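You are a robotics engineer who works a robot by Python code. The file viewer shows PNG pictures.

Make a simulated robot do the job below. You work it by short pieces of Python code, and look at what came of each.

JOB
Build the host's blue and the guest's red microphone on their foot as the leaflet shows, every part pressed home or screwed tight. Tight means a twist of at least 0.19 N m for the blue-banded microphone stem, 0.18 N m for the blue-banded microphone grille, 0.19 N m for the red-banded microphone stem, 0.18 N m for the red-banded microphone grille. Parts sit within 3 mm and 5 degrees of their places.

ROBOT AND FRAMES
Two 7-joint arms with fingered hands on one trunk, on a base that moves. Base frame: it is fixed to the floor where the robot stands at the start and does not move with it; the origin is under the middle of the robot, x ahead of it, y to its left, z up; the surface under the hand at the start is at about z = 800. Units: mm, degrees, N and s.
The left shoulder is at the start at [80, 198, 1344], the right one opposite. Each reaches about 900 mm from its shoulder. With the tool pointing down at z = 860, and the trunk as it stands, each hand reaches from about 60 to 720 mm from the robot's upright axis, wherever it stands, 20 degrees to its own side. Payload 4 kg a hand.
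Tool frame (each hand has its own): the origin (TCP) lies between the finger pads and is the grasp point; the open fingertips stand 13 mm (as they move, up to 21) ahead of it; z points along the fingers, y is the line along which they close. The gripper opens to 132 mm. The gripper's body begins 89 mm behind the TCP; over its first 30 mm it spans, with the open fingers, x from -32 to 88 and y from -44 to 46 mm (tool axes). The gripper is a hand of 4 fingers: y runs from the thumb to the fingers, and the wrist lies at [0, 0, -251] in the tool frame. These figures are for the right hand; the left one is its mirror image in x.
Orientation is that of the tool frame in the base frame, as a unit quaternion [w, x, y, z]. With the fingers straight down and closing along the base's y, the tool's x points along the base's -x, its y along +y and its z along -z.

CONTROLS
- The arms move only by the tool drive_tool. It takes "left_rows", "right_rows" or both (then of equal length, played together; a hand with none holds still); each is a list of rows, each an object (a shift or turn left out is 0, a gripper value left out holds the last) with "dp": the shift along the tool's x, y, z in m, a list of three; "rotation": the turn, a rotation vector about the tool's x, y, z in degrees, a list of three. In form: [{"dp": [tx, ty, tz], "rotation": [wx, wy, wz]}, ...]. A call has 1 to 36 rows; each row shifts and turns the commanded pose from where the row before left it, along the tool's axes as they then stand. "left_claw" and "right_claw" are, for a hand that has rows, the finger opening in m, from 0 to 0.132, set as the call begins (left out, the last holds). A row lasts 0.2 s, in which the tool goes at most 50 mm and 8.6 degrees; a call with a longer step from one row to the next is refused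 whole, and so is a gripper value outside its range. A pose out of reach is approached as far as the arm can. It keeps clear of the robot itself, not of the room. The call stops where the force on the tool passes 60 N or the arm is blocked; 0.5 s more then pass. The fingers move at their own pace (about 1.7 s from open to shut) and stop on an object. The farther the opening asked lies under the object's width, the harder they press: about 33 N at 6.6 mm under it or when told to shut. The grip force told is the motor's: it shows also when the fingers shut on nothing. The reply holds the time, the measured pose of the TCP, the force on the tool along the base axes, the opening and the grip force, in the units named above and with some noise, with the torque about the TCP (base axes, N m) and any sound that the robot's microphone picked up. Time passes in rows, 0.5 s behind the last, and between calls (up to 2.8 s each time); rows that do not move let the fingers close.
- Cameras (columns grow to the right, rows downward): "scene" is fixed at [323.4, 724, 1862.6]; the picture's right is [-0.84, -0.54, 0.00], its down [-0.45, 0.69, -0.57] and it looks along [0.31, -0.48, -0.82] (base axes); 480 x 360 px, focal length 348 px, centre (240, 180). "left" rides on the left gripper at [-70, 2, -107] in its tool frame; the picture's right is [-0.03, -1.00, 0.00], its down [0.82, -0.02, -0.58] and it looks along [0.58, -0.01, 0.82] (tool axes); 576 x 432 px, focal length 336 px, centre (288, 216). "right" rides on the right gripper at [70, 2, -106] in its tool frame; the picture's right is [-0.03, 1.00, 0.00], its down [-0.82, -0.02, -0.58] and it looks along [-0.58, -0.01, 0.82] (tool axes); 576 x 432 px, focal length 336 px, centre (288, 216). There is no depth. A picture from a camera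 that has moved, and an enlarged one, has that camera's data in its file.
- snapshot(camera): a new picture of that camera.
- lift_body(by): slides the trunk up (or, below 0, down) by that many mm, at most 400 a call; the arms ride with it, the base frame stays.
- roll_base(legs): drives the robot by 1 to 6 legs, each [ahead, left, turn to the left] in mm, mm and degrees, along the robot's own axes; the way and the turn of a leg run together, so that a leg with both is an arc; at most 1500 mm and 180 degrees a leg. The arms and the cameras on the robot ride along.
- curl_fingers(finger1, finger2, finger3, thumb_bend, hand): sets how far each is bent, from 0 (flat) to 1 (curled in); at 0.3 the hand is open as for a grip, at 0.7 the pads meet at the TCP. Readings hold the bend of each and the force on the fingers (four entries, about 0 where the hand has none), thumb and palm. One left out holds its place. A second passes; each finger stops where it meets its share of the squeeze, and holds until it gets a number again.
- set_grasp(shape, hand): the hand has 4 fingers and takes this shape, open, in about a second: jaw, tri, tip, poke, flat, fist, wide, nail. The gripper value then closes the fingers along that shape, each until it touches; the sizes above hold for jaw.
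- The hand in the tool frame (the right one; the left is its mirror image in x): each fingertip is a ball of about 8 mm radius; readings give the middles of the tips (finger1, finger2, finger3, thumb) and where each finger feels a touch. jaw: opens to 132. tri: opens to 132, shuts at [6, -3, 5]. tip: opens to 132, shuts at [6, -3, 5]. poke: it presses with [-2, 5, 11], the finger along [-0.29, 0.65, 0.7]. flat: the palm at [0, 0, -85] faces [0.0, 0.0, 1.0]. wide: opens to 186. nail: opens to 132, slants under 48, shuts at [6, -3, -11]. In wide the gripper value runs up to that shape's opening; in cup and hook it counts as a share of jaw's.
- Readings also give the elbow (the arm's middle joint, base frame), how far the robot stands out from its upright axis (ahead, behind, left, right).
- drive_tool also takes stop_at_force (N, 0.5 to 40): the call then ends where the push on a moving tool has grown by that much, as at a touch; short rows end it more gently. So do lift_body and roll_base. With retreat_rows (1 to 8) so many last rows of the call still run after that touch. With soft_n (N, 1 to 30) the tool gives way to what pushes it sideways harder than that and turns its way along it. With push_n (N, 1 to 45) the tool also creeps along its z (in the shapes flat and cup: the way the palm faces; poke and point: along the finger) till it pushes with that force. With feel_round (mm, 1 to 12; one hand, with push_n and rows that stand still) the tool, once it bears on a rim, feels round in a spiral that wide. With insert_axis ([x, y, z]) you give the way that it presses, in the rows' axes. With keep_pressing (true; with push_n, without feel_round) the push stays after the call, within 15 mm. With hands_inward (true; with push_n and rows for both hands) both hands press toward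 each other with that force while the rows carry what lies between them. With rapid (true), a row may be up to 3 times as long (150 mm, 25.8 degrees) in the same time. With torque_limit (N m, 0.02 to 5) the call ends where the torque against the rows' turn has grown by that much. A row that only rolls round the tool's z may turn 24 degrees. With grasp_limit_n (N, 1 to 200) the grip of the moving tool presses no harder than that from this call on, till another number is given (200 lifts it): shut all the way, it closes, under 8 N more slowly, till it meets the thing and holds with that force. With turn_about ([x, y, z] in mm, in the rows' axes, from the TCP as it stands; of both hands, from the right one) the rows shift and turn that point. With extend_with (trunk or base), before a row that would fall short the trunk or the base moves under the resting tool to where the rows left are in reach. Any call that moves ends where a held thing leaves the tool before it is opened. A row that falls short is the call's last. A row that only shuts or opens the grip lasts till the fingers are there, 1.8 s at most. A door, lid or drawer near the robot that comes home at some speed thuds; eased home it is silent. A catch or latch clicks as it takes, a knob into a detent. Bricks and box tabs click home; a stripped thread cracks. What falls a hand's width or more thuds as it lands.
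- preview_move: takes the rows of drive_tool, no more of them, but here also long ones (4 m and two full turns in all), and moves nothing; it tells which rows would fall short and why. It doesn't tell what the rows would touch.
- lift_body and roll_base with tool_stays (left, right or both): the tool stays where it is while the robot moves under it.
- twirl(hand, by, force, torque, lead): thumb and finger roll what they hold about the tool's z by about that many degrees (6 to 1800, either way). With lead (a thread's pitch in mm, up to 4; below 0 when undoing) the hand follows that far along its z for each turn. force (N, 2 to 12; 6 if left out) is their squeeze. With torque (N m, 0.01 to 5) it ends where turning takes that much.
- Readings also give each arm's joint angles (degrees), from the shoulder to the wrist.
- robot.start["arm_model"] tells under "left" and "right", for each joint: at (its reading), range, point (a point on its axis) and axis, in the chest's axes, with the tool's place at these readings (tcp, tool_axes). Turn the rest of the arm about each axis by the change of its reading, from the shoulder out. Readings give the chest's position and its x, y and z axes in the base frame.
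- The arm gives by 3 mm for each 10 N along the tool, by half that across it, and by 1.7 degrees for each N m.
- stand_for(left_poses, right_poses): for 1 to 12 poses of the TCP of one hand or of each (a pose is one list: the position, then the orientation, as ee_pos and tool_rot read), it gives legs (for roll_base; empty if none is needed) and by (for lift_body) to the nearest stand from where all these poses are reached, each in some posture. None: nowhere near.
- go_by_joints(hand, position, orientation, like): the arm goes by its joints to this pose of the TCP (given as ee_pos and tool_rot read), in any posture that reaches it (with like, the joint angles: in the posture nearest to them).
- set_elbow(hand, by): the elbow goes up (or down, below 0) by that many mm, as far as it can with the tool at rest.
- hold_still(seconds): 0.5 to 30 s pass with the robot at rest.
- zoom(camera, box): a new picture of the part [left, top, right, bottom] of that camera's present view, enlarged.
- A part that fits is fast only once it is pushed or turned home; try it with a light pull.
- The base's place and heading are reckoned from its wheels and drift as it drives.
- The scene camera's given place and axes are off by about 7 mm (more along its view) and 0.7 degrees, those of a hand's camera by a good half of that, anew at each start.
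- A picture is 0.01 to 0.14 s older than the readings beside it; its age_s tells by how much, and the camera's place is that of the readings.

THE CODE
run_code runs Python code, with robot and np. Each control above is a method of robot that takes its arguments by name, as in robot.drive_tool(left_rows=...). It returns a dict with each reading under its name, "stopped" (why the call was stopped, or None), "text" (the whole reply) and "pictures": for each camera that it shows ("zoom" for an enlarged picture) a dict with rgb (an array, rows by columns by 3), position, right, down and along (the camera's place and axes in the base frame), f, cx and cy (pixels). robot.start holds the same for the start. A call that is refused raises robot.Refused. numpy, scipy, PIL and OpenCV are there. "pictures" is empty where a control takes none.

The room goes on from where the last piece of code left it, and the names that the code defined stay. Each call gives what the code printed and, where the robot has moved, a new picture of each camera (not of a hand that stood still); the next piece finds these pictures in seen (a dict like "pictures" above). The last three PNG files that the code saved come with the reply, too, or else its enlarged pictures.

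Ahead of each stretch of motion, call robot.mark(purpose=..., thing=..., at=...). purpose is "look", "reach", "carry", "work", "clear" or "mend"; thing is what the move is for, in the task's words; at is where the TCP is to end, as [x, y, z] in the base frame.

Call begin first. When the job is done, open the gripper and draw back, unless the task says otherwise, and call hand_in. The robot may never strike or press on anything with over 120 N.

Request:
begin()

```text
The code runs in /workdir/runs/start0.
t: 0.0
left_ee_pos: [382.1, 68.1, 1007.1]
left_tool_rot: [0.0, 0.0, 1.0, 0.0]
left_ft_force: [0.3, 0.3, 0.5]
left_wrist_torque: [0.0, 0.03, 0.03]
left_width: 132.0
left_grasp_force: 0.0
left_shape: jaw
left_bend: [0.3, 0.3, 0.3, 0.3]
left_finger forces: [0.1, 0.1, 0.0, 0.0, 0.1, 0.0]
left_fingertips: [[-17.5, 74.2, 5.2], [18.0, 74.3, 5.4], [18.2, -73.7, 4.5], [-17.2, -74.4, 4.9]]
left_joint angles: [-23.2, -42.6, 95.2, 65.5, 105.9, 163.8, -140.9]
left_elbow: [117.0, 179.4, 1146.7]
right_ee_pos: [439.7, -324.5, 1006.6]
right_tool_rot: [0.001, 0.0, 1.0, 0.0]
right_ft_force: [-0.6, 0.5, 0.8]
right_wrist_torque: [0.03, 0.02, 0.01]
right_width: 132.0
right_grasp_force: 0.1
right_shape: jaw
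right_bend: [0.3, 0.3, 0.3, 0.3]
right_finger forces: [0.1, 0.0, 0.0, 0.0, 0.1, 0.0]
right_fingertips: [[18.4, 73.9, 4.6], [-18.2, 74.5, 5.8], [-18.4, -74.3, 4.9], [18.6, -74.1, 5.2]]
right_joint angles: [19.6, -25.1, 87.7, 55.5, 105.8, 163.9, -3.8]
right_elbow: [168.7, -228.8, 1147.6]
trunk travel left (down, up): [-754.0, 86.0]
robot x, y, heading: [2.4, -0.3, 0.0]
stands out: [489.0, 275.0, 316.0, 409.0]
chest position: [1.5, -0.6, 1344.7]
chest axes: [[1.0, 0.0, -0.0014], [0.0, 1.0, 0.0005], [0.0014, -0.0005, 1.0]]
at 0 s; pictures: scene, right, left
```

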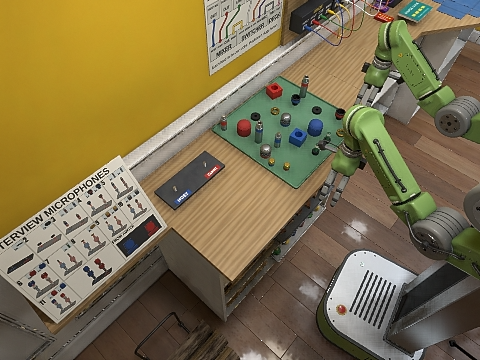

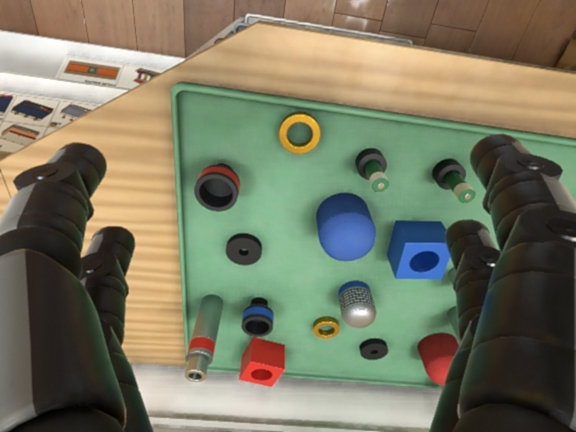

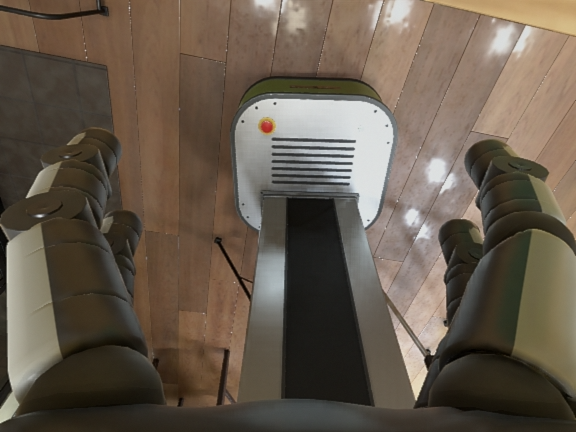

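```python
from PIL import Image
import json
print(robot.start.keys())
print(robot.start['arm_model'])
for c,p in robot.start['pictures'].items():
    print(c,{k:v for k,v in p.items() if k!='rgb'})
z=robot.zoom(camera='scene',box=[0,150,180,330])
print(z['text'])
print({k:v for k,v in z['pictures']['zoom'].items() if k!='rgb'}, z['pictures']['zoom']['rgb'].shape)
z=robot.zoom(camera='scene',box=[200,65,360,195])
z=robot.zoom(camera='scene',box=[150,140,240,220])
```

```text
dict_keys(['stopped', 'text', 't', 'left_ee_pos', 'left_tool_rot', 'left_ft_force', 'left_wrist_torque', 'left_width', 'left_grasp_force', 'left_shape', 'left_bend', 'left_finger forces', 'left_fingertips', 'left_joint angles', 'left_elbow', 'right_ee_pos', 'right_tool_rot', 'right_ft_force', 'right_wrist_torque', 'right_width', 'right_grasp_force', 'right_shape', 'right_bend', 'right_finger forces', 'right_fingertips', 'right_joint angles', 'right_elbow', 'trunk travel left (down, up)', 'robot x, y, heading', 'stands out', 'chest position', 'chest axes', 'pictures', 'arm_model'])
{'left': {'at': [-23.24, -42.64, 95.16, 65.52, 105.9, 163.77, -140.86], 'range': [[-107.0, 107.0], [-66.0, 124.0], [-26.0, 95.0], [2.0, 147.0], [-164.0, 164.0], [-164.0, 164.0], [-172.0, 172.0]], 'point': [[77.9, 198.3, 100.2], [78.1, 198.2, 0.1], [-26.3, 243.0, -123.6], [116.4, 181.8, -196.9], [211.2, 141.1, -182.7], [379.3, 68.9, -84.8], [379.4, 68.9, -154.8]], 'axis': [[-0.0014, 0.0005, 1.0], [-0.3946, -0.9189, -0.0001], [-0.3946, -0.9189, -0.0001], [-0.3946, -0.9189, -0.0001], [-0.8103, 0.348, -0.4715], [-0.6725, 0.5469, 0.4986], [-0.0019, 0.0005, 1.0]], 'slides': [False, False, False, False, False, False, False], 'tcp': [379.8, 68.8, -336.2], 'tool_axes': [[-1.0, 0.0001, -0.0019], [0.0001, 1.0, -0.0005], [0.0019, -0.0005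, -1.0]]}, 'right': {'at': [19.62, -25.11, 87.71, 55.5, 105.83, 163.88, -3.79], 'range': [[-107.0, 107.0], [-66.0, 124.0], [-26.0, 95.0], [2.0, 147.0], [-164.0, 164.0], [-164.0, 164.0], [-172.0, 172.0]], 'point': [[77.9, -196.8, 100.4], [78.1, -196.8, 0.4], [11.2, -173.0, -151.8], [167.3, -228.6, -196.9], [264.4, -263.2, -182.5], [436.7, -324.6, -84.5], [436.8, -324.7, -154.5]], 'axis': [[0.0014, -0.0005, -1.0], [-0.3357, -0.942, 0.0], [-0.3357, -0.942, 0.0], [-0.3357, -0.942, 0.0], [0.8302, -0.2959, 0.4724], [0.8653, -0.0576, -0.498], [0.0025, -0.0005, -1.0]], 'slides': [False, False, False, False, False, False, False], 'tcp': [437.3, -324.8, -335.8], 'tool_axes': [[-1.0, 0.0001, -0.0024], [0.0001, 1.0, -0.0005], [0.0025, -0.0005, -1.0]]}}
scene {'position': array([ 323.4,  724. , 1862.6]), 'right': array([-0.8392, -0.5438,  0.    ]), 'down': array([-0.4482,  0.6918, -0.5662]), 'along': array([ 0.3079, -0.4752, -0.8243]), 'f': 347.5, 'cx': 240.0, 'cy': 180.0, 'age_s': 0.097}
right {'position': array([ 369.5, -323.2, 1114.4]), 'right': array([0.0255, 0.9997, 0.    ]), 'down': array([ 0.8175, -0.0209,  0.5756]), 'along': array([ 0.5754, -0.0147, -0.8178]), 'f': 335.7, 'cx': 288.0, 'cy': 216.0, 'age_s': 0.08}
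left {'position': array([ 452.9,   70.5, 1112.1]), 'right': array([ 2.450e-02, -9.997e-01, -4.000e-04]), 'down': array([-0.8157, -0.0201,  0.578 ]), 'along': array([-0.5779, -0.0138, -0.816 ]), 'f': 335.7, 'cx': 288.0, 'cy': 216.0, 'age_s': 0.097}
2.00 times; it has an f, cx and cy of its own
{'position': array([ 323.4,  724. , 1862.6]), 'right': array([-0.8392, -0.5438,  0.    ]), 'down': array([-0.4482,  0.6918, -0.5662]), 'along': array([ 0.3079, -0.4752, -0.8243]), 'f': 695.0, 'cx': 480.0, 'cy': 60.0, 'age_s': 0.097} (360, 480, 3)
at 0 s; pictures: 002_zoom.png, 003_zoom.png, 004_zoom.png
```

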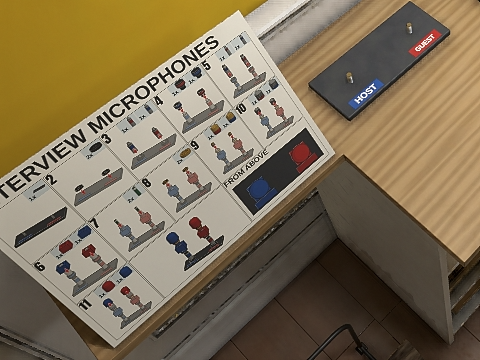

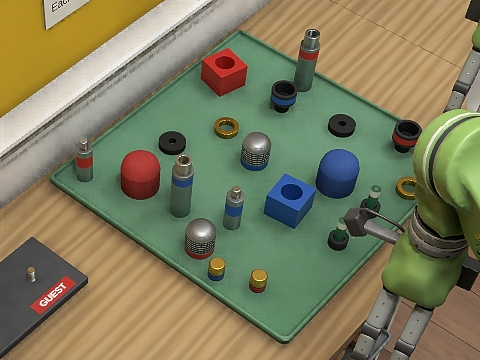

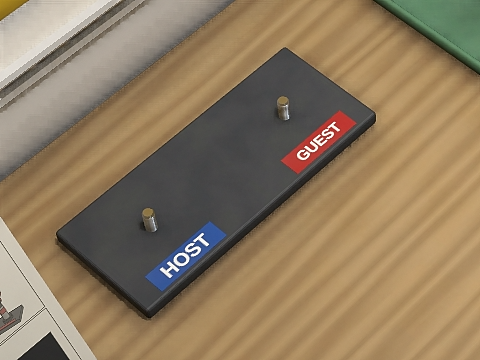

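```python
import cv2
def zoomsave(cam,box,name,scale=2):
    z=robot.zoom(camera=cam,box=box)
    p=z['pictures']['zoom']
    im=Image.fromarray(p['rgb']); im=im.resize((im.width*scale,im.height*scale),Image.LANCZOS); im.save(name)
    return p
# mosaic at 6x
def mosaic(cam,box,W=480,H=360,k=6):
    w=W//k;h=H//k
    x0,y0,x1,y1=box
    nx=int(np.ceil((x1-x0)/w)); ny=int(np.ceil((y1-y0)/h))
    out=np.zeros((ny*H,nx*W,3),np.uint8)
    for j in range(ny):
        for i in range(nx):
            z=robot.zoom(camera=cam,box=[x0+i*w,y0+j*h,x0+(i+1)*w,y0+(j+1)*h])
            p=z['pictures']['zoom']
            out[j*H:(j+1)*H,i*W:(i+1)*W]=p['rgb']
            if i==0 and j==0: P=dict(p)
    P['rgb']=out
    return P
leaf=mosaic('scene',[0,150,240,330])
print({k:v for k,v in leaf.items() if k!='rgb'})
Image.fromarray(leaf['rgb']).save('leaf.png')
```

```text
{'position': array([ 323.4,  724. , 1862.6]), 'right': array([-0.8392, -0.5438,  0.    ]), 'down': array([-0.4482,  0.6918, -0.5662]), 'along': array([ 0.3079, -0.4752, -0.8243]), 'f': 2085.0, 'cx': 1440.0, 'cy': 180.0, 'age_s': 0.097}
at 0 s; pictures: leaf.png
```

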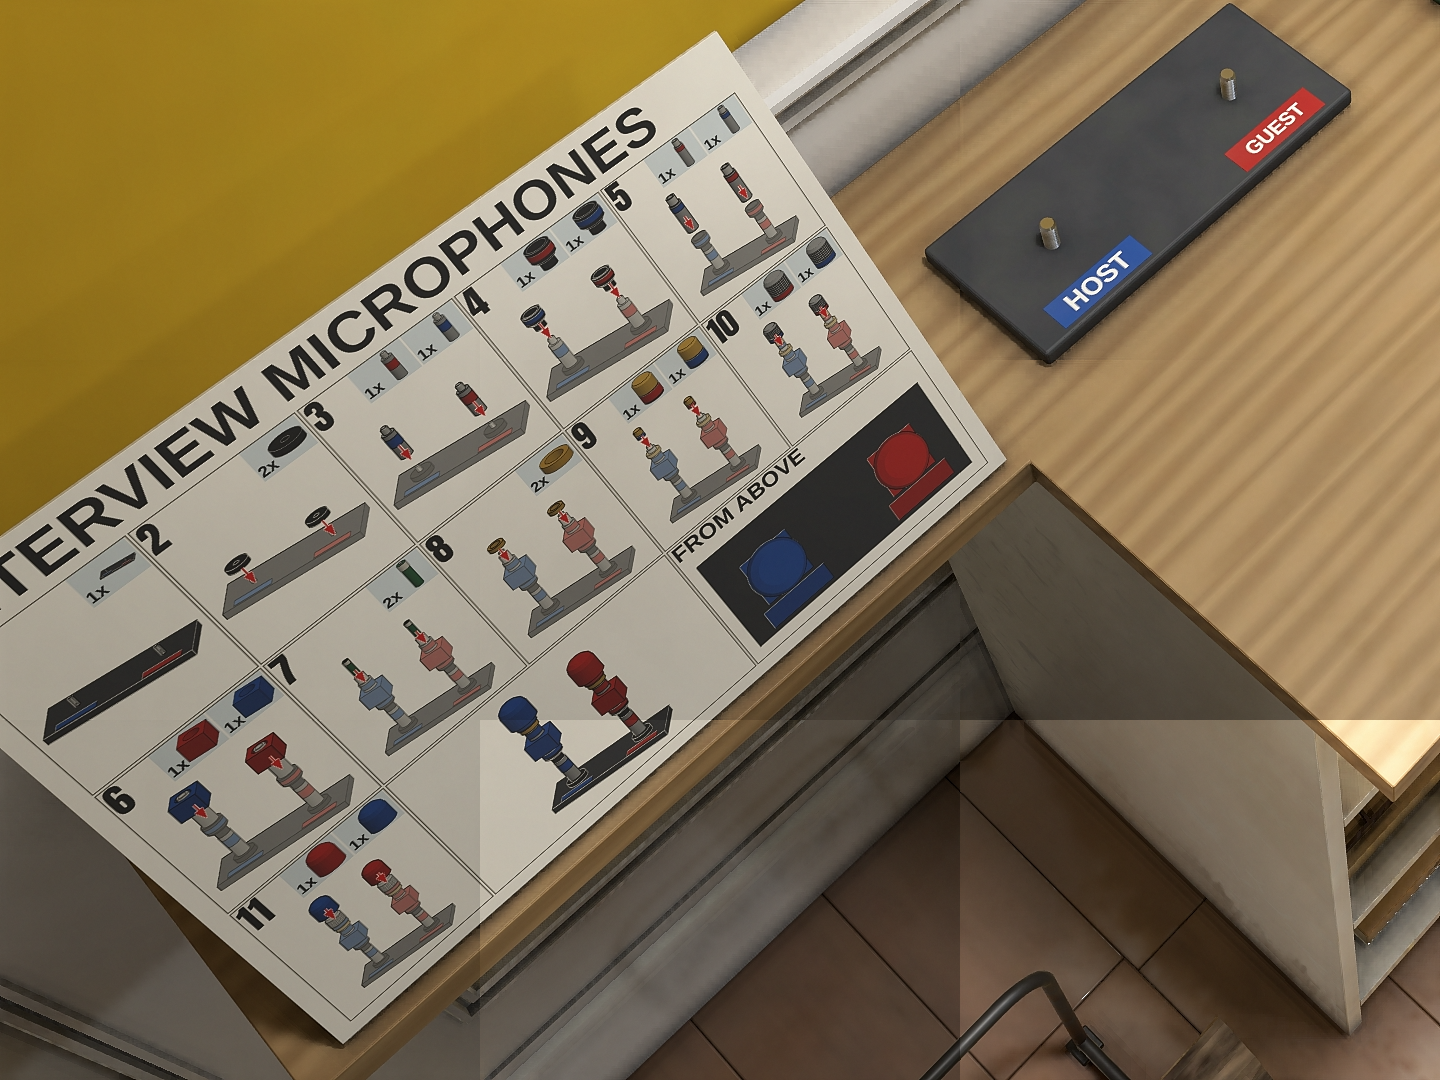

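```python
# corners of grid in mosaic: top-right (737,93), bottom-right (985,462?) ; use sheet corners
src=np.float32([[716,31],[1005,462],[344,1044],[-128,640]])
dst=np.float32([[2400,0],[2400,1500],[0,1500],[0,0]])
Hm=cv2.getPerspectiveTransform(src,dst)
r=cv2.warpPerspective(leaf['rgb'],Hm,(2400,1500),flags=cv2.INTER_CUBIC)
Image.fromarray(r[150:1500,:1300]).save('leafL.png')
Image.fromarray(r[150:1500,1100:]).save('leafR.png')
tray=mosaic('scene',[200,65,360,245])
Image.fromarray(tray['rgb'][:780]).resize((1440,1170),Image.LANCZOS).save('tray.png')
print({k:v for k,v in tray.items() if k!='rgb'})
```

```text
{'position': array([ 323.4,  724. , 1862.6]), 'right': array([-0.8392, -0.5438,  0.    ]), 'down': array([-0.4482,  0.6918, -0.5662]), 'along': array([ 0.3079, -0.4752, -0.8243]), 'f': 2085.0, 'cx': 240.0, 'cy': 690.0, 'age_s': 0.097}
at 0 s; pictures: leafL.png, leafR.png, tray.png
```

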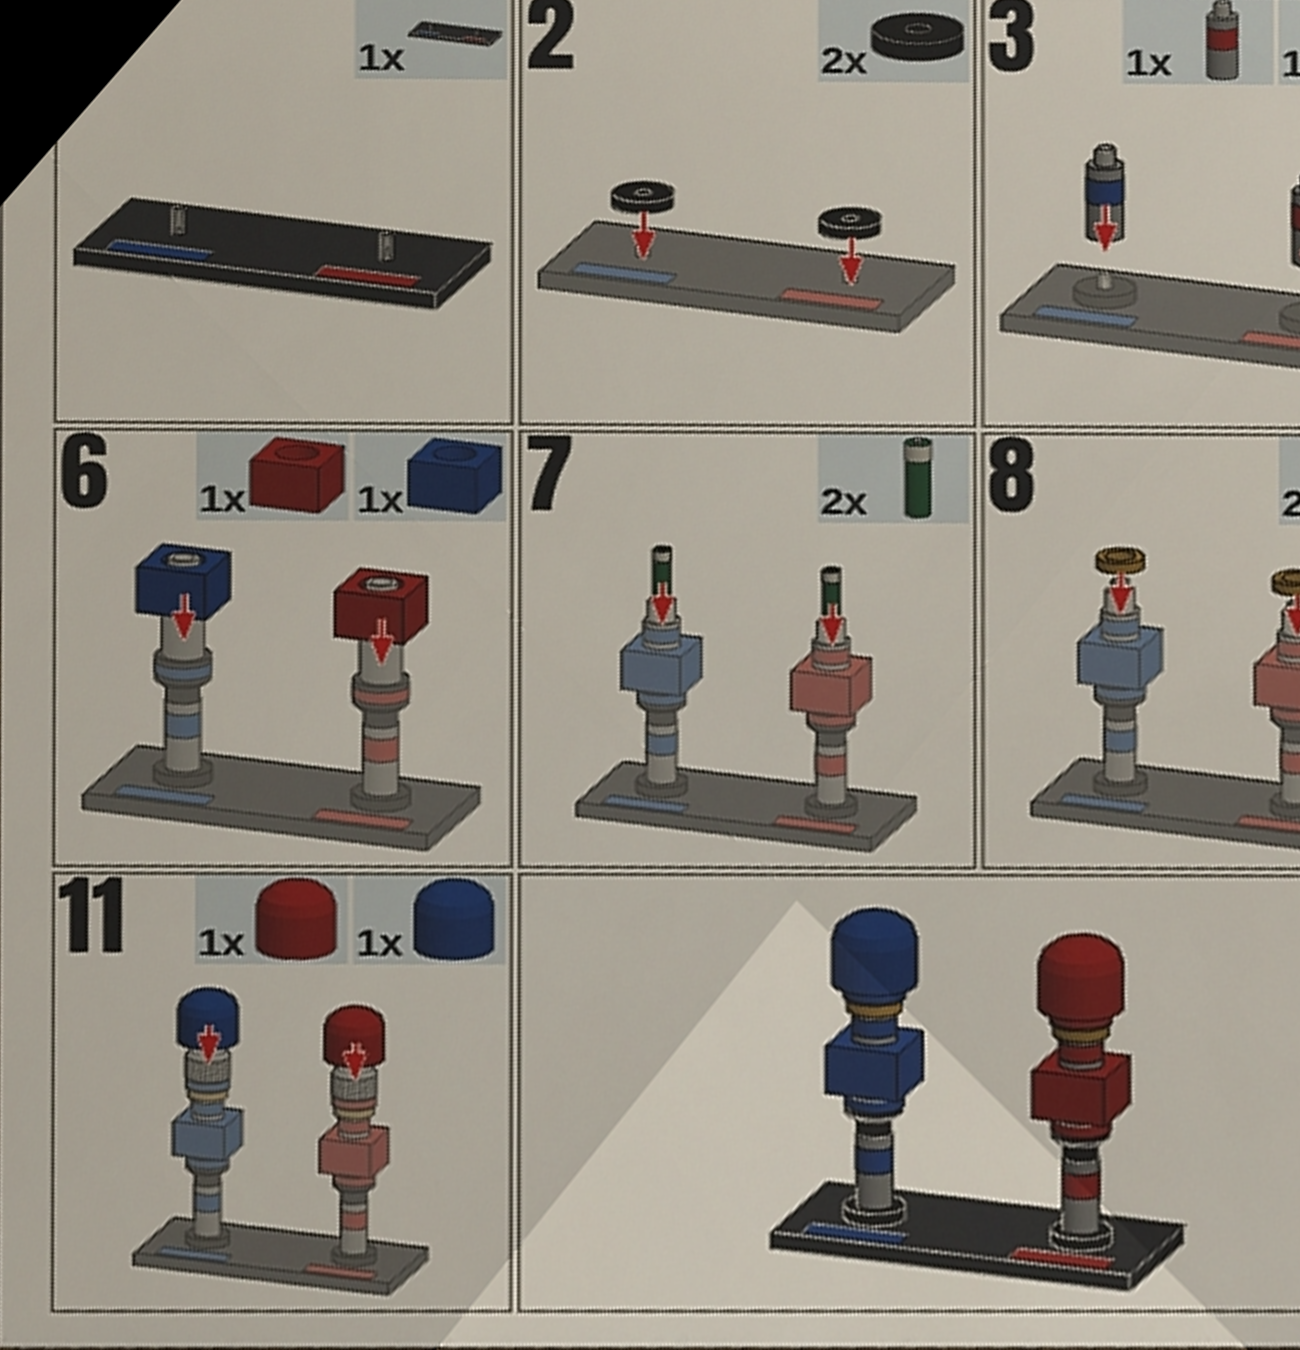

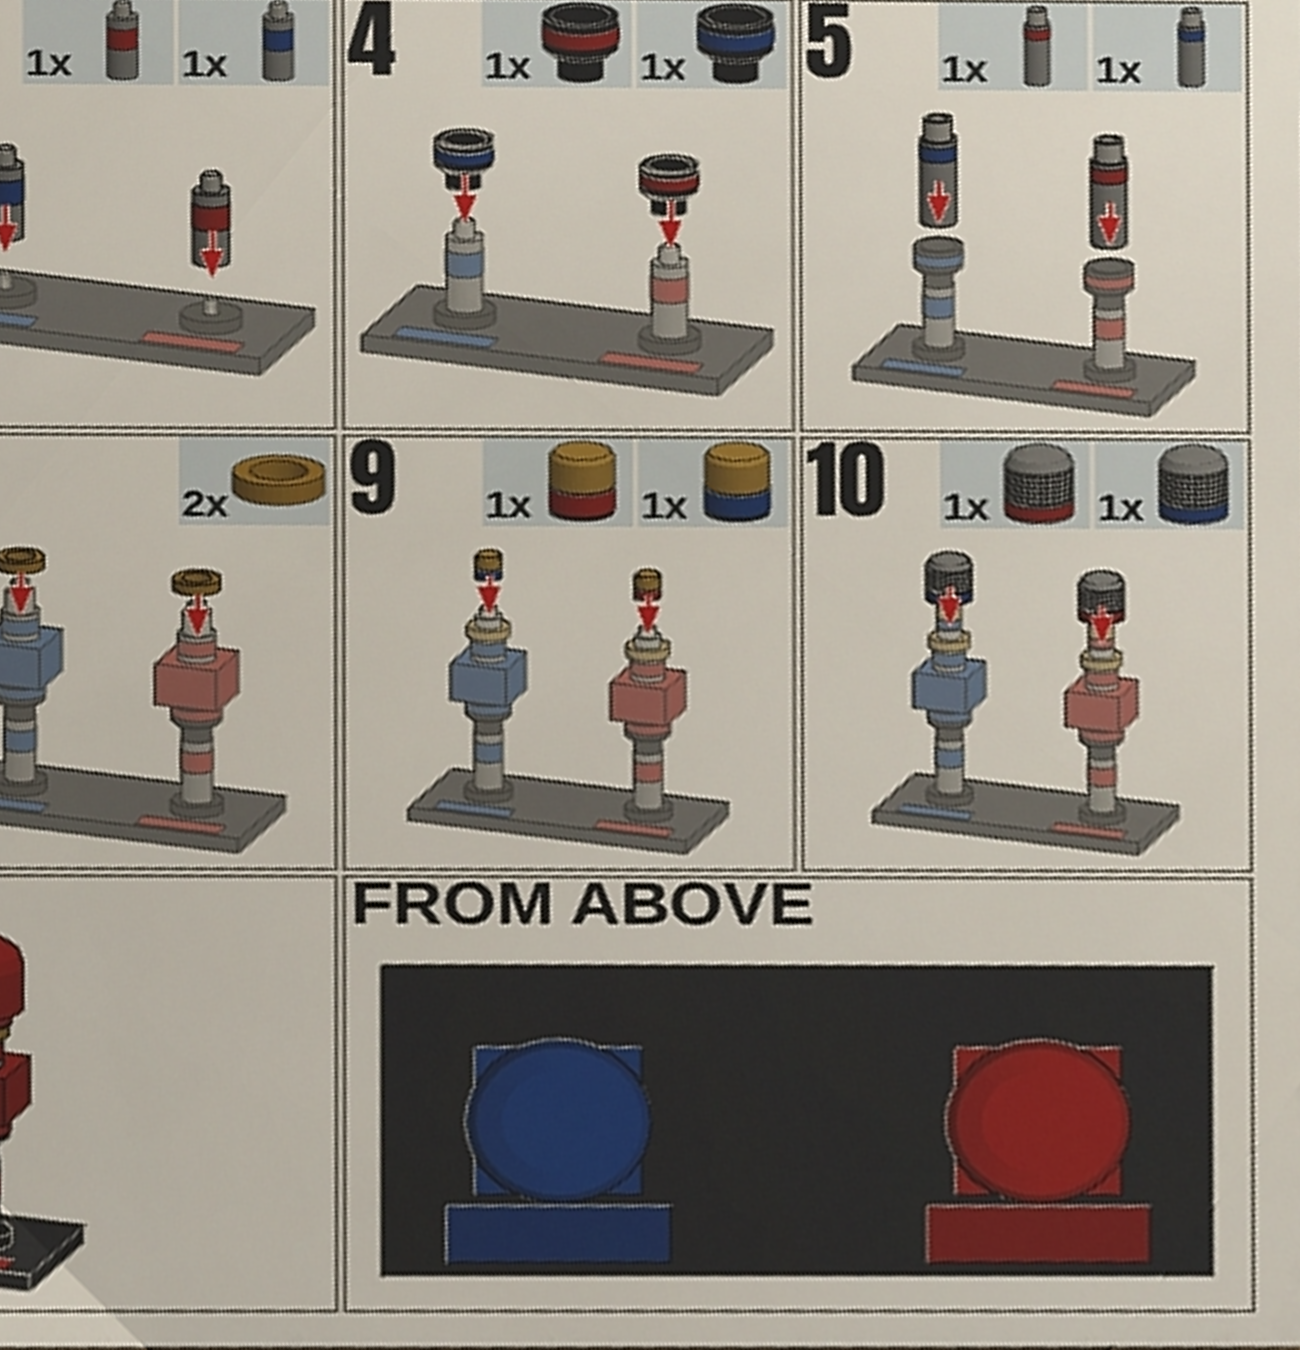

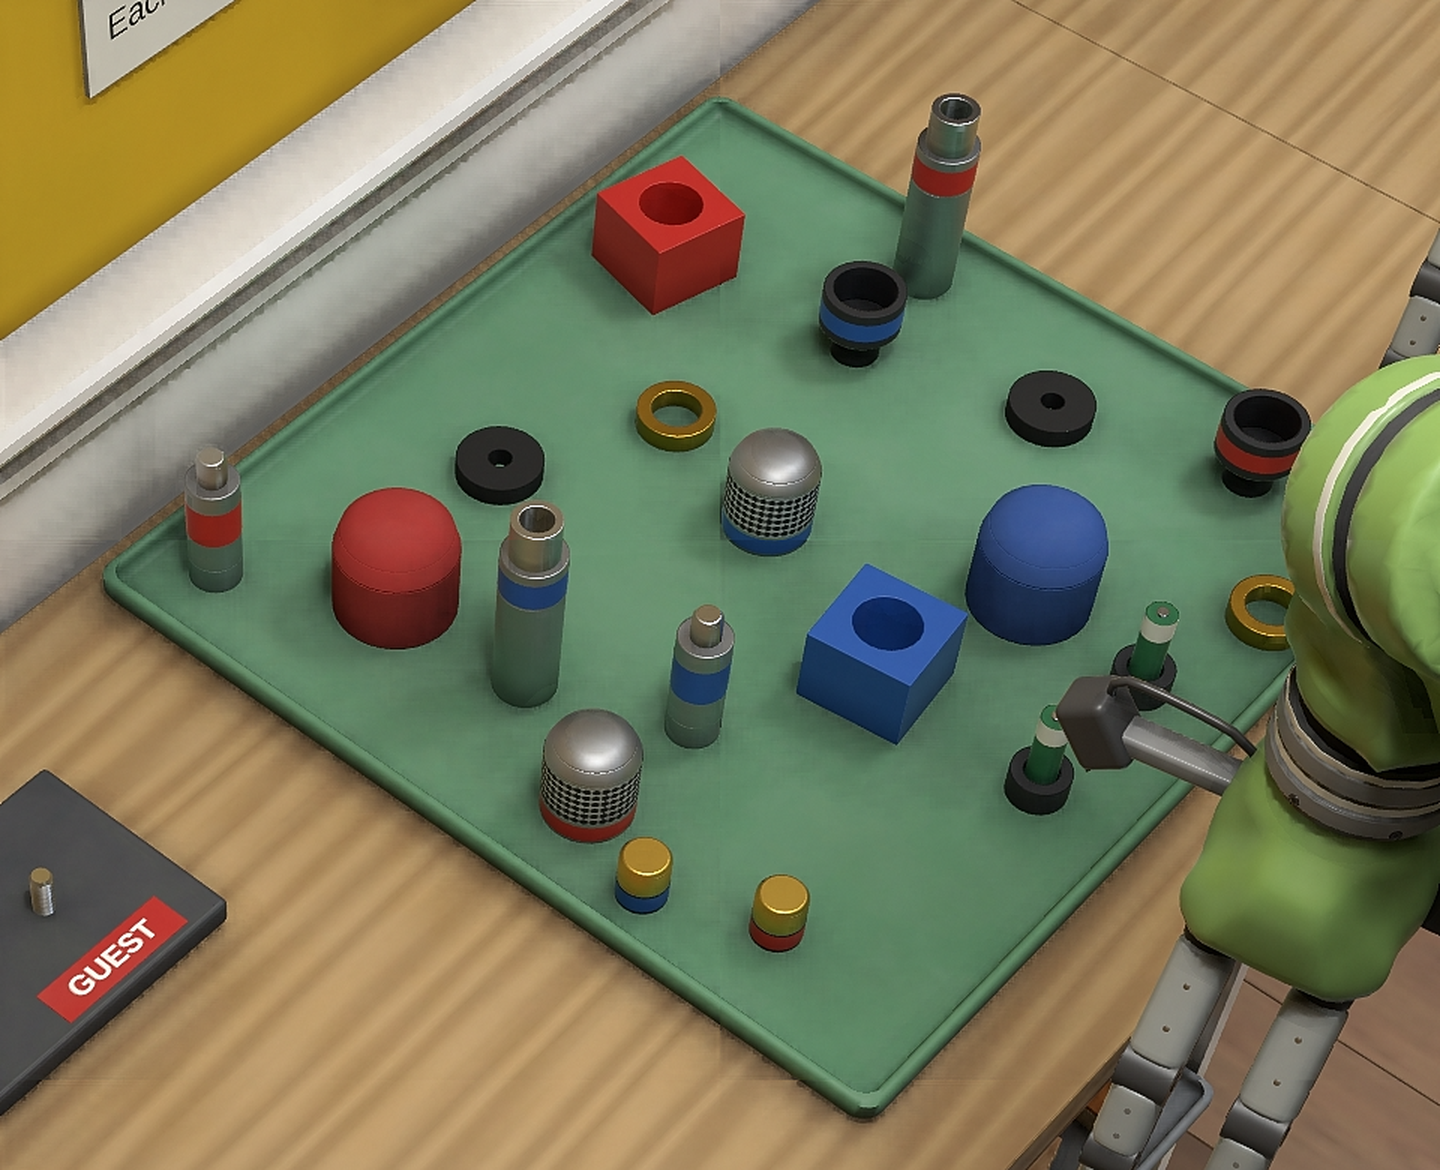

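```python
def mosaic(cam,box,k=6):
    W,H=(480,360) if cam=='scene' else (576,432)
    w=W//k;h=H//k
    x0,y0,x1,y1=box
    nx=int(np.ceil((x1-x0)/w)); ny=int(np.ceil((y1-y0)/h))
    out=np.zeros((ny*H,nx*W,3),np.uint8)
    for j in range(ny):
        for i in range(nx):
            z=robot.zoom(camera=cam,box=[x0+i*w,y0+j*h,x0+(i+1)*w,y0+(j+1)*h])
            p=z['pictures']['zoom']
            out[j*H:(j+1)*H,i*W:(i+1)*W]=p['rgb']
            if i==0 and j==0: P=dict(p)
    P['rgb']=out
    return P
R0=mosaic('right',[144,0,576,432],k=4)
print({k:v for k,v in R0.items() if k!='rgb'},R0['rgb'].shape)
Image.fromarray(R0['rgb'][300:1600,100:1500]).save('r0.png')
full=mosaic('scene',[0,0,480,360],k=3)
Image.fromarray(full['rgb']).save('full.png')
```

```text
{'position': array([ 369.5, -323.2, 1114.4]), 'right': array([0.0255, 0.9997, 0.    ]), 'down': array([ 0.8175, -0.0209,  0.5756]), 'along': array([ 0.5754, -0.0147, -0.8178]), 'f': 1342.9, 'cx': 576.0, 'cy': 864.0, 'age_s': 0.08} (1728, 1728, 3)
at 0 s; pictures: r0.png, full.png
```

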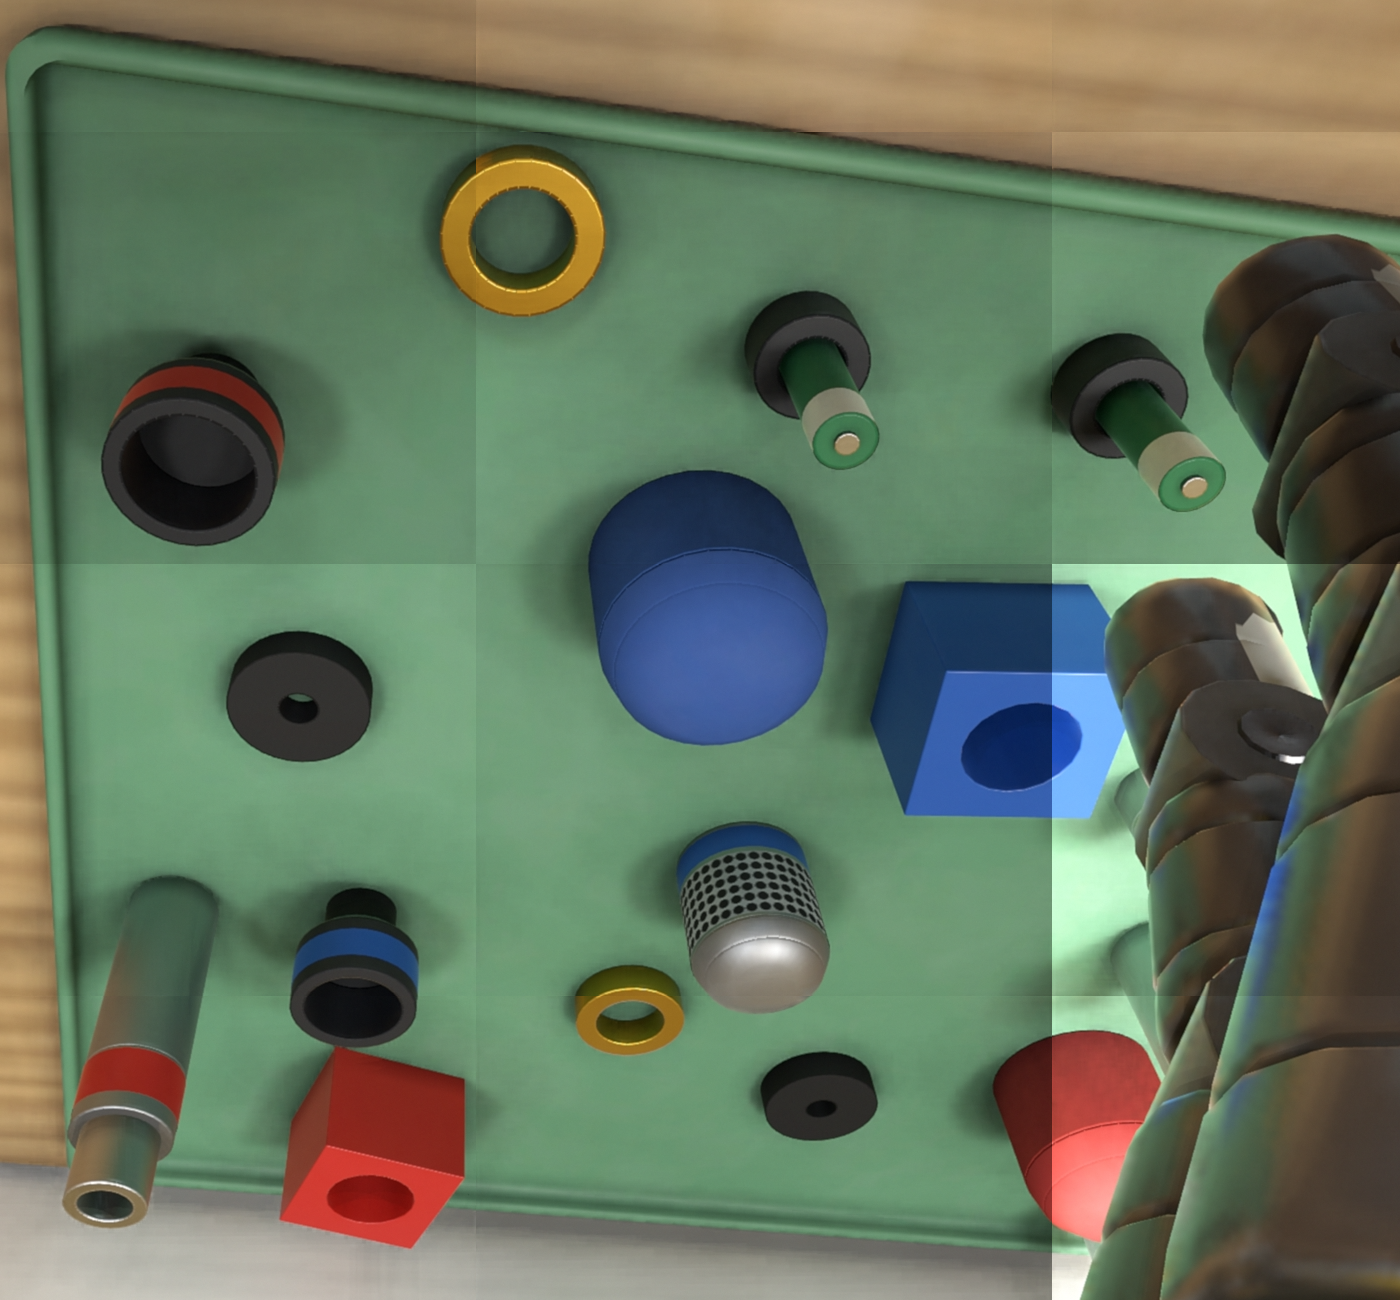

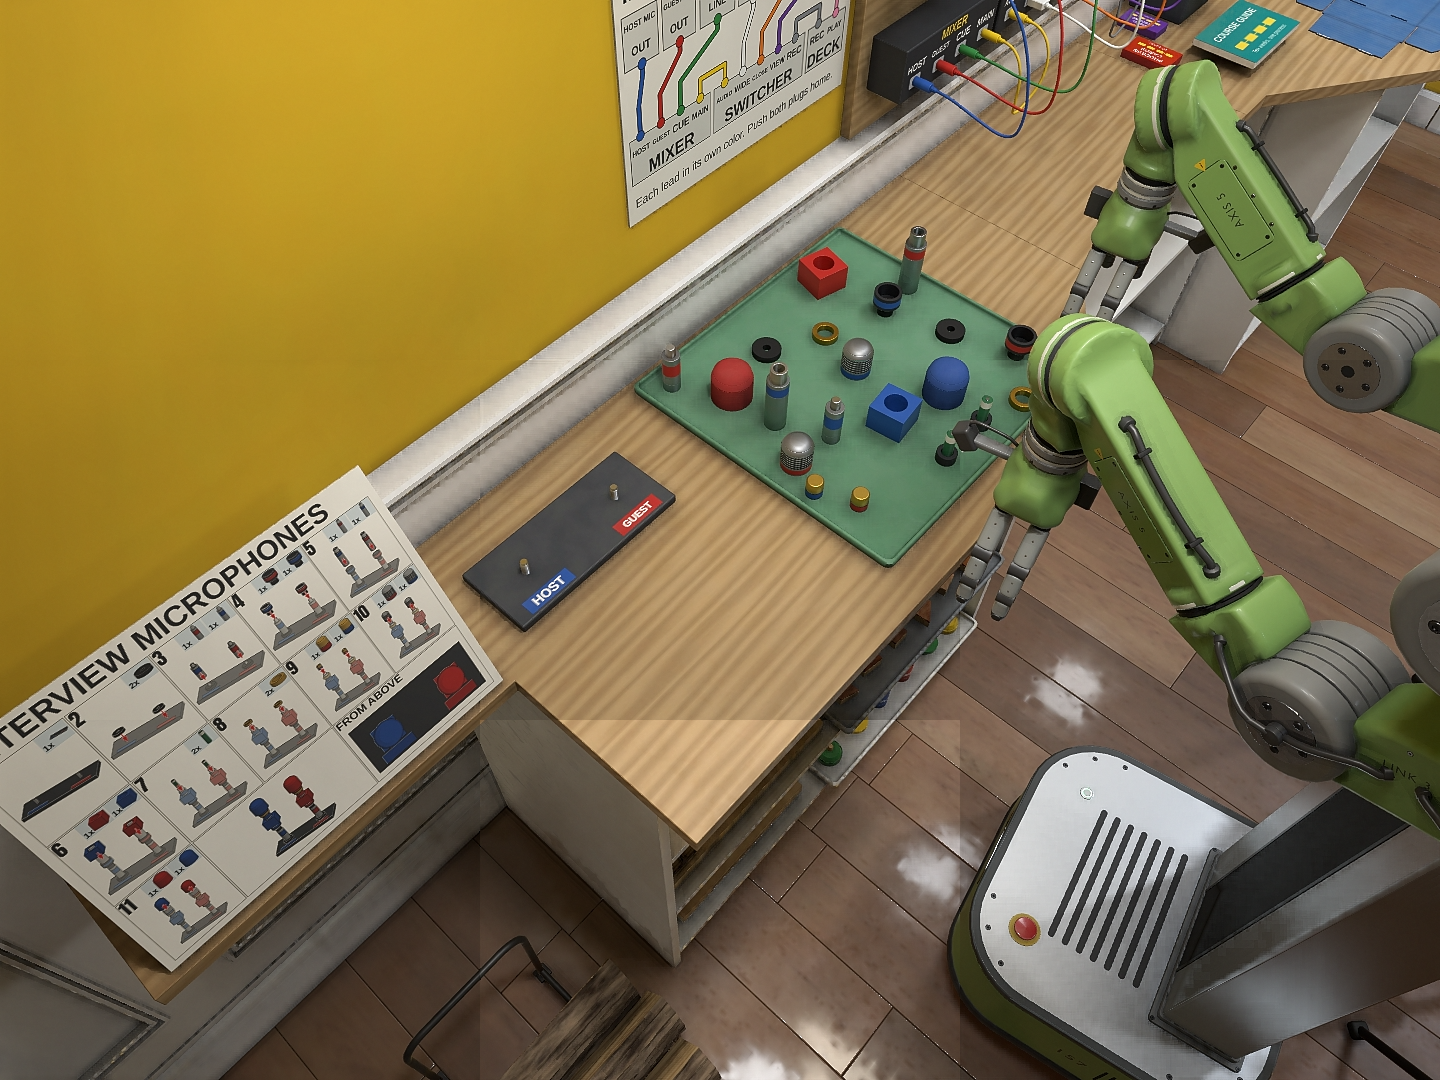

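```python
def ray(P,u,v):
    d=np.array(P['along'])+np.array(P['right'])*(u-P['cx'])/P['f']+np.array(P['down'])*(v-P['cy'])/P['f']
    return np.array(P['position'],float),d/np.linalg.norm(d)
def onz(P,u,v,z):
    o,d=ray(P,u,v); return o+d*(z-o[2])/d[2]
def proj(P,X):
    X=np.asarray(X,float)-P['position']
    zz=X@P['along']
    return np.stack([P['cx']+P['f']*(X@P['right'])/zz,P['cy']+P['f']*(X@P['down'])/zz],-1)
def tri(rays):
    A=np.zeros((3,3));b=np.zeros(3)
    for o,d in rays:
        M=np.eye(3)-np.outer(d,d);A+=M;b+=M@o
    X=np.linalg.solve(A,b)
    return X,[np.linalg.norm(np.cross(X-o,d)) for o,d in rays]
pts={'bodyR':((956,108),(105,1204)),'cupB':((864,286),(353,1008)),'cupR':((1266,416),(190,469)),
'washA':((1052,401),(299,708)),'washB':((500,458),(821,1108)),'ringB':((676,408),(630,1021)),
'cubeR':((671,203),(370,1199)),'cubeB':((888,623),(1021,746)),'cellA':((1162,612),(847,443)),
'cubeB_c1':((866,564),(906,815)),'cubeB_c2':((967,617),(947,671)),'cubeR_c1':((682,156),(280,1220)),'cubeR_c2':((745,214),(324,1147)),'cubeR_c3':((659,253),(464,1177)),'cubeR_c4':((598,195),(412,1248))}
for k,(a,b) in pts.items():
    X,e=tri([ray(tray,a[0]/1.5,a[1]/1.5),ray(R0,b[0]+100,b[1]+300)])
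    print(k,X.round(1),np.round(e,1))
for k,(u,v) in {'stud H top':(1047,223),'stud G top':(1227,75),'stud H base':(1051,245),'stud G base':(1229,96),'c1':(926,251),'c2':(1229,3),'c3':(1351,93),'c4':(1049,355)}.items():
    print(k,onz(leaf,u,v,812).round(1),onz(leaf,u,v,830).round(1))
for k,(u,v) in {'t1':(697,845),'t2':(517,683),'t3':(990,515),'tray1':(891,565),'tray2':(636,385),'tray3':(840,230),'wall':(560,440),'leafl':(501,683)}.items():
    print(k,onz(full,u,v,800).round(1))
```

```text
bodyR [ 739.5 -436.4  898.6] [6.3 6.3]
cupB [ 745.7 -372.1  830.7] [3.6 3.6]
cupR [ 546.9 -401.5  819.7] [1.5 1.5]
washA [ 645.5 -384.9  795.4] [2. 2.]
washB [ 844.3 -199.6  806.8] [3.5 3.5]
ringB [ 792.2 -275.7  804. ] [3.2 3.2]
cubeR [ 852.3 -372.4  834.4] [5.8 5.8]
cubeB [ 631.8 -177.1  836. ] [0.1 0.1]
cellA [ 530.8 -241.1  842.4] [1.9 1.9]
cubeB_c1 [ 657.4 -204.6  835.4] [1.1 1.1]
cubeB_c2 [ 605.4 -201.6  833.6] [0.3 0.3]
cubeR_c1 [ 865.5 -407.2  834. ] [6.6 6.6]
cubeR_c2 [ 818.8 -386.7  833.3] [6. 6.]
cubeR_c3 [ 839.1 -337.   834.5] [5.2 5.2]
cubeR_c4 [ 885.3 -358.   835.2] [6.3 6.3]
stud H top [897.5 273.5 812. ] [887.7 281.3 830. ]
stud G top [872.9 124.  812. ] [863.5 134.3 830. ]
stud H base [885.5 284.5 812. ] [875.9 292.1 830. ]
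stud G base [862.  136.7 812. ] [852.8 146.8 830. ]
c1 [945.5 328.5 812. ] [934.8 335.3 830. ]
c2 [906.6  75.8 812. ] [896.6  86.9 830. ]
c3 [799.   93.1 812. ] [790.8 103.9 830. ]
c4 [838.8 344.2 812. ] [829.9 350.7 830. ]
t1 [533.  444.1 800. ]
t2 [806.2 400.7 800. ]
t3 [ 456.2 -105.2  800. ]
tray1 [525.7  29.3 800. ]
tray2 [958.2 -43.  800. ]
tray3 [ 881.6 -480.5  800. ]
wall [985.4  91.8 800. ]
leafl [821.4 410.5 800. ]
at 0 s; pictures: none, as the robot has not moved
```

```python
sub=mosaic('scene',[200,170,440,360],k=6)
Image.fromarray(sub['rgb'][:1140]).save('sub.png')
print({k:v for k,v in sub.items() if k!='rgb'})
for k,(u,v) in {'panel foot':(677,965),'panel back':(505,805),'trolley?':(838,786),'tr2':(977,625)}.items():
    print(k,[onz(full,u,v,z).round(0) for z in (0,100,200,300)])
for k,(u,v) in {'bf1':(1045,765),'bf2':(975,905),'bf3':(1020,800),'bs':(955,930),'bs2':(1005,810)}.items():
    print(k,[onz(full,u,v,z).round(0) for z in (50,150,250,300)])
L0=robot.start['pictures']['left']
for k,(u,v) in {'front':(315,78),'l':(233,150),'r':(397,150),'ftop':(315,97),'btn':(266,125)}.items():
    print(k,[onz(L0,u,v,z).round(0) for z in (50,150,250,300)])
print(tri([ray(L0,266.5,125),ray(full,1025,928)]))
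```

```text
Traceback (most recent call last):
  File "code6", line 2, in <module>
    sub=mosaic('scene',[200,170,440,360],k=6)
  File "code4", line 10, in mosaic
    z=robot.zoom(camera=cam,box=[x0+i*w,y0+j*h,x0+(i+1)*w,y0+(j+1)*h])
Refused: 410 is not a number from 0 to 360
at 0 s; pictures: 047_zoom.png, 048_zoom.png, 049_zoom.png
```

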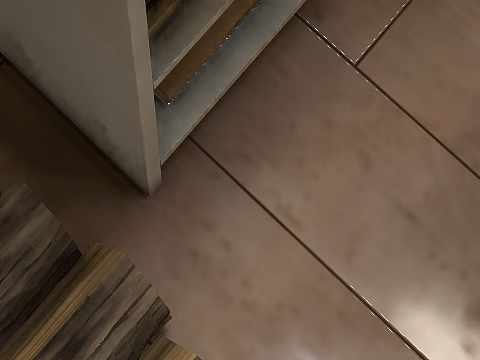

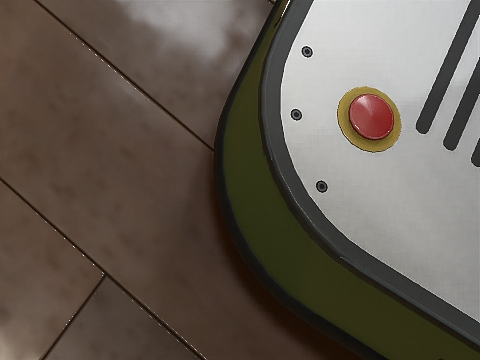

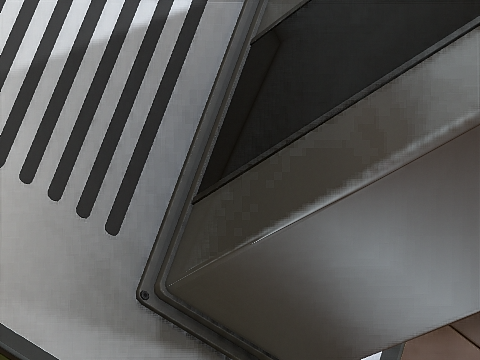

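```python
sub=mosaic('scene',[200,160,440,340],k=6)
Image.fromarray(sub['rgb']).save('sub.png')
print({k:v for k,v in sub.items() if k!='rgb'})
for k,(u,v) in {'panel foot':(677,965),'panel back':(505,805),'trolley?':(838,786),'tr2':(977,625)}.items():
    print(k,[onz(full,u,v,z).round(0) for z in (0,100,200,300)])
for k,(u,v) in {'bf1':(1045,765),'bf2':(975,905),'bf3':(1020,800),'bs':(955,930),'bs2':(1005,810)}.items():
    print(k,[onz(full,u,v,z).round(0) for z in (50,150,250,300)])
L0=robot.start['pictures']['left']
for k,(u,v) in {'front':(315,78),'l':(233,150),'r':(397,150),'ftop':(315,97),'btn':(266,125)}.items():
    print(k,[onz(L0,u,v,z).round(0) for z in (50,150,250,300)])
print(tri([ray(L0,266.5,125),ray(full,1025,928)]))
```

```text
{'position': array([ 323.4,  724. , 1862.6]), 'right': array([-0.8392, -0.5438,  0.    ]), 'down': array([-0.4482,  0.6918, -0.5662]), 'along': array([ 0.3079, -0.4752, -0.8243]), 'f': 2085.0, 'cx': 240.0, 'cy': 120.0, 'age_s': 0.097}
panel foot [array([605., 423.,   0.]), array([590., 439., 100.]), array([575., 455., 200.]), array([560., 471., 300.])]
panel back [array([1029.,  364.,    0.]), array([992., 383., 100.]), array([954., 403., 200.]), array([916., 422., 300.])]
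trolley? [array([532.,  -2.,   0.]), array([521.,  37., 100.]), array([509.,  76., 200.]), array([498., 115., 300.])]
tr2 [array([ 461., -459.,    0.]), array([ 454., -395.,  100.]), array([ 447., -332.,  200.]), array([ 439., -268.,  300.])]
bf1 [array([ 227., -225.,   50.]), array([ 232., -172.,  150.]), array([ 237., -120.,  250.]), array([240., -94., 300.])]
bf2 [array([227.,  75.,  50.]), array([232., 111., 150.]), array([238., 147., 250.]), array([240., 165., 300.])]
bf3 [array([ 238., -138.,   50.]), array([243., -90., 150.]), array([248., -43., 250.]), array([250., -19., 300.])]
bs [array([238., 131.,  50.]), array([243., 164., 150.]), array([247., 196., 250.]), array([250., 213., 300.])]
bs2 [array([ 253., -106.,   50.]), array([257., -60., 150.]), array([261., -15., 250.]), array([263.,   8., 300.])]
front [array([210., -16.,  50.]), array([233.,  -8., 150.]), array([256.,   0., 250.]), array([267.,   4., 300.])]
l [array([-29., 246.,  50.]), array([ 17., 230., 150.]), array([ 62., 213., 250.]), array([ 85., 205., 300.])]
r [array([ -15., -312.,   50.]), array([  29., -276.,  150.]), array([  73., -240.,  250.]), array([  95., -222.,  300.])]
ftop [array([155., -20.,  50.]), array([183., -12., 150.]), array([211.,  -3., 250.]), array([225.,   1., 300.])]
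btn [array([ 62., 133.,  50.]), array([ 98., 127., 150.]), array([135., 121., 250.]), array([154., 118., 300.])]
(array([148.16494691, 127.30743977, 248.50212103]), [np.float64(14.729744164414777), np.float64(14.72974416441494)])
at 0 s; pictures: sub.png
```

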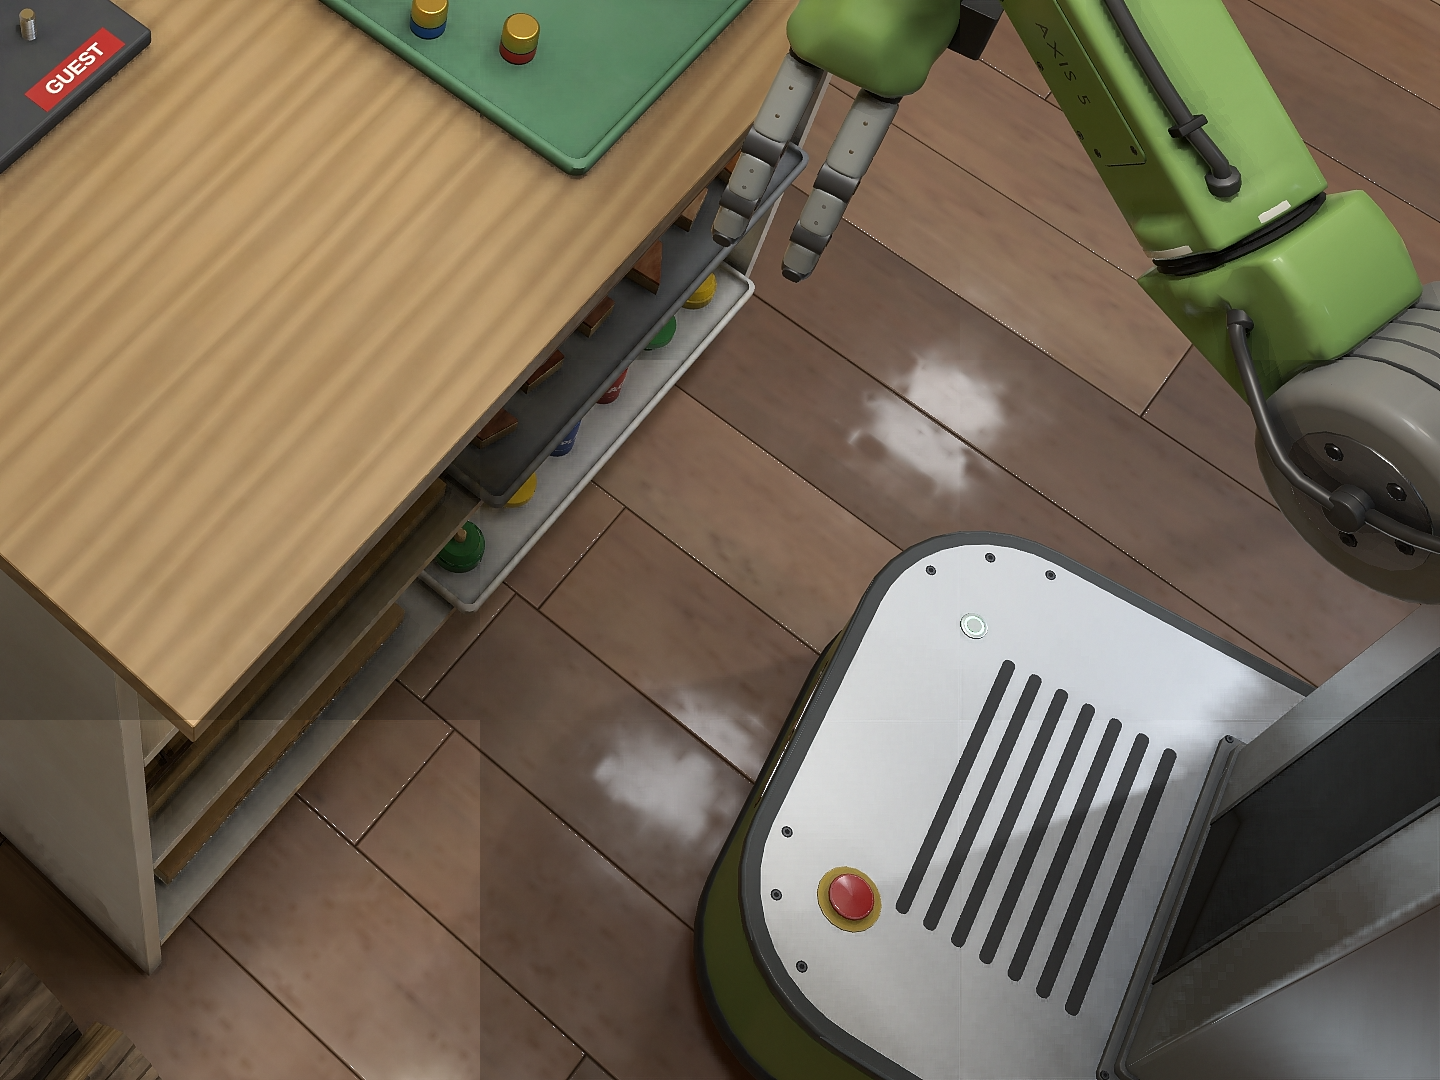

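```python
from scipy.spatial.transform import Rotation as Rot
from scipy.optimize import least_squares
def adj(P,x):
    Q=dict(P); R=Rot.from_rotvec(np.radians(x[3:6])).as_matrix()
    Q['position']=np.array(P['position'])+x[:3]
    for k in('right','down','along'): Q[k]=R@np.array(P[k])
    return Q
names=list(pts)
X0=np.array([tri([ray(tray,a[0]/1.5,a[1]/1.5),ray(R0,b[0]+100,b[1]+300)])[0] for a,b in pts.values()])
ua=np.array([a for a,b in pts.values()])/1.5; ub=np.array([b for a,b in pts.values()])+[100,300]
I={n:i for i,n in enumerate(names)}
tipsL=np.array([[382.1+18,68.1+74.2,1007.1-5],[382.1-18,68.1+74.2,1007.1-5]])
tipsuv=np.array([[726,232],[797,266]])
def res(x):
    S=adj(tray,x[:6]);Rr=adj(R0,x[6:12]);X=x[12:].reshape(-1,3)
    r=[(proj(S,X)-ua).ravel()/1.0,(proj(Rr,X)-ub).ravel()/2,x[:3]/5,x[3:6]/0.45,x[6:9]/2.5,x[9:12]/0.3]
    z=X[:,2]
    cz=[z[I[n]] for n in names if n.startswith('cube')]
    r.append((np.array(cz)-np.mean(cz))/0.3)
    r.append([(z[I['washA']]-z[I['washB']])/0.3,(z[I['cupB']]-z[I['cupR']])/0.3])
    r.append((proj(adj(sub,x[:6]),tipsL)-tipsuv).ravel()/5)
    return np.concatenate(r)
s=least_squares(res,np.r_[np.zeros(12),X0.ravel()])
print(s.x[:12].round(2),s.cost)
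for n,X in zip(names,s.x[12:].reshape(-1,3)): print(n,X.round(1))
SC=s.x[:6].copy()
T=adj(tray,SC);LF=adj(leaf,SC);FU=adj(full,SC)
print(proj(adj(sub,SC),tipsL))
```

```text
[-2.71 -2.77  3.12 -0.33  0.24 -0.53 -0.55  0.55 -0.79  0.04  0.43  0.19] 9.984813197713429
bodyR [ 715.4 -430.5  913.8]
cupB [ 721.6 -369.2  847.7]
cupR [ 525.7 -391.9  847.6]
washA [ 622.4 -379.2  818.5]
washB [ 822.6 -204.4  818.5]
ringB [ 769.6 -277.6  818.5]
cubeR [ 827.4 -370.7  848.5]
cubeB [ 614.7 -183.5  848.5]
cellA [ 515.3 -245.   858.6]
cubeB_c1 [ 639.2 -209.9  848.5]
cubeB_c2 [ 588.2 -207.2  848.3]
cubeR_c1 [ 839.9 -404.   848.5]
cubeR_c2 [ 794.  -383.9  848.5]
cubeR_c3 [ 814.8 -336.6  848.4]
cubeR_c4 [ 860.3 -357.   848.4]
[[728.37453949 232.20933669]
 [796.79877104 266.65793847]]
at 0 s; pictures: none, as the robot has not moved
```

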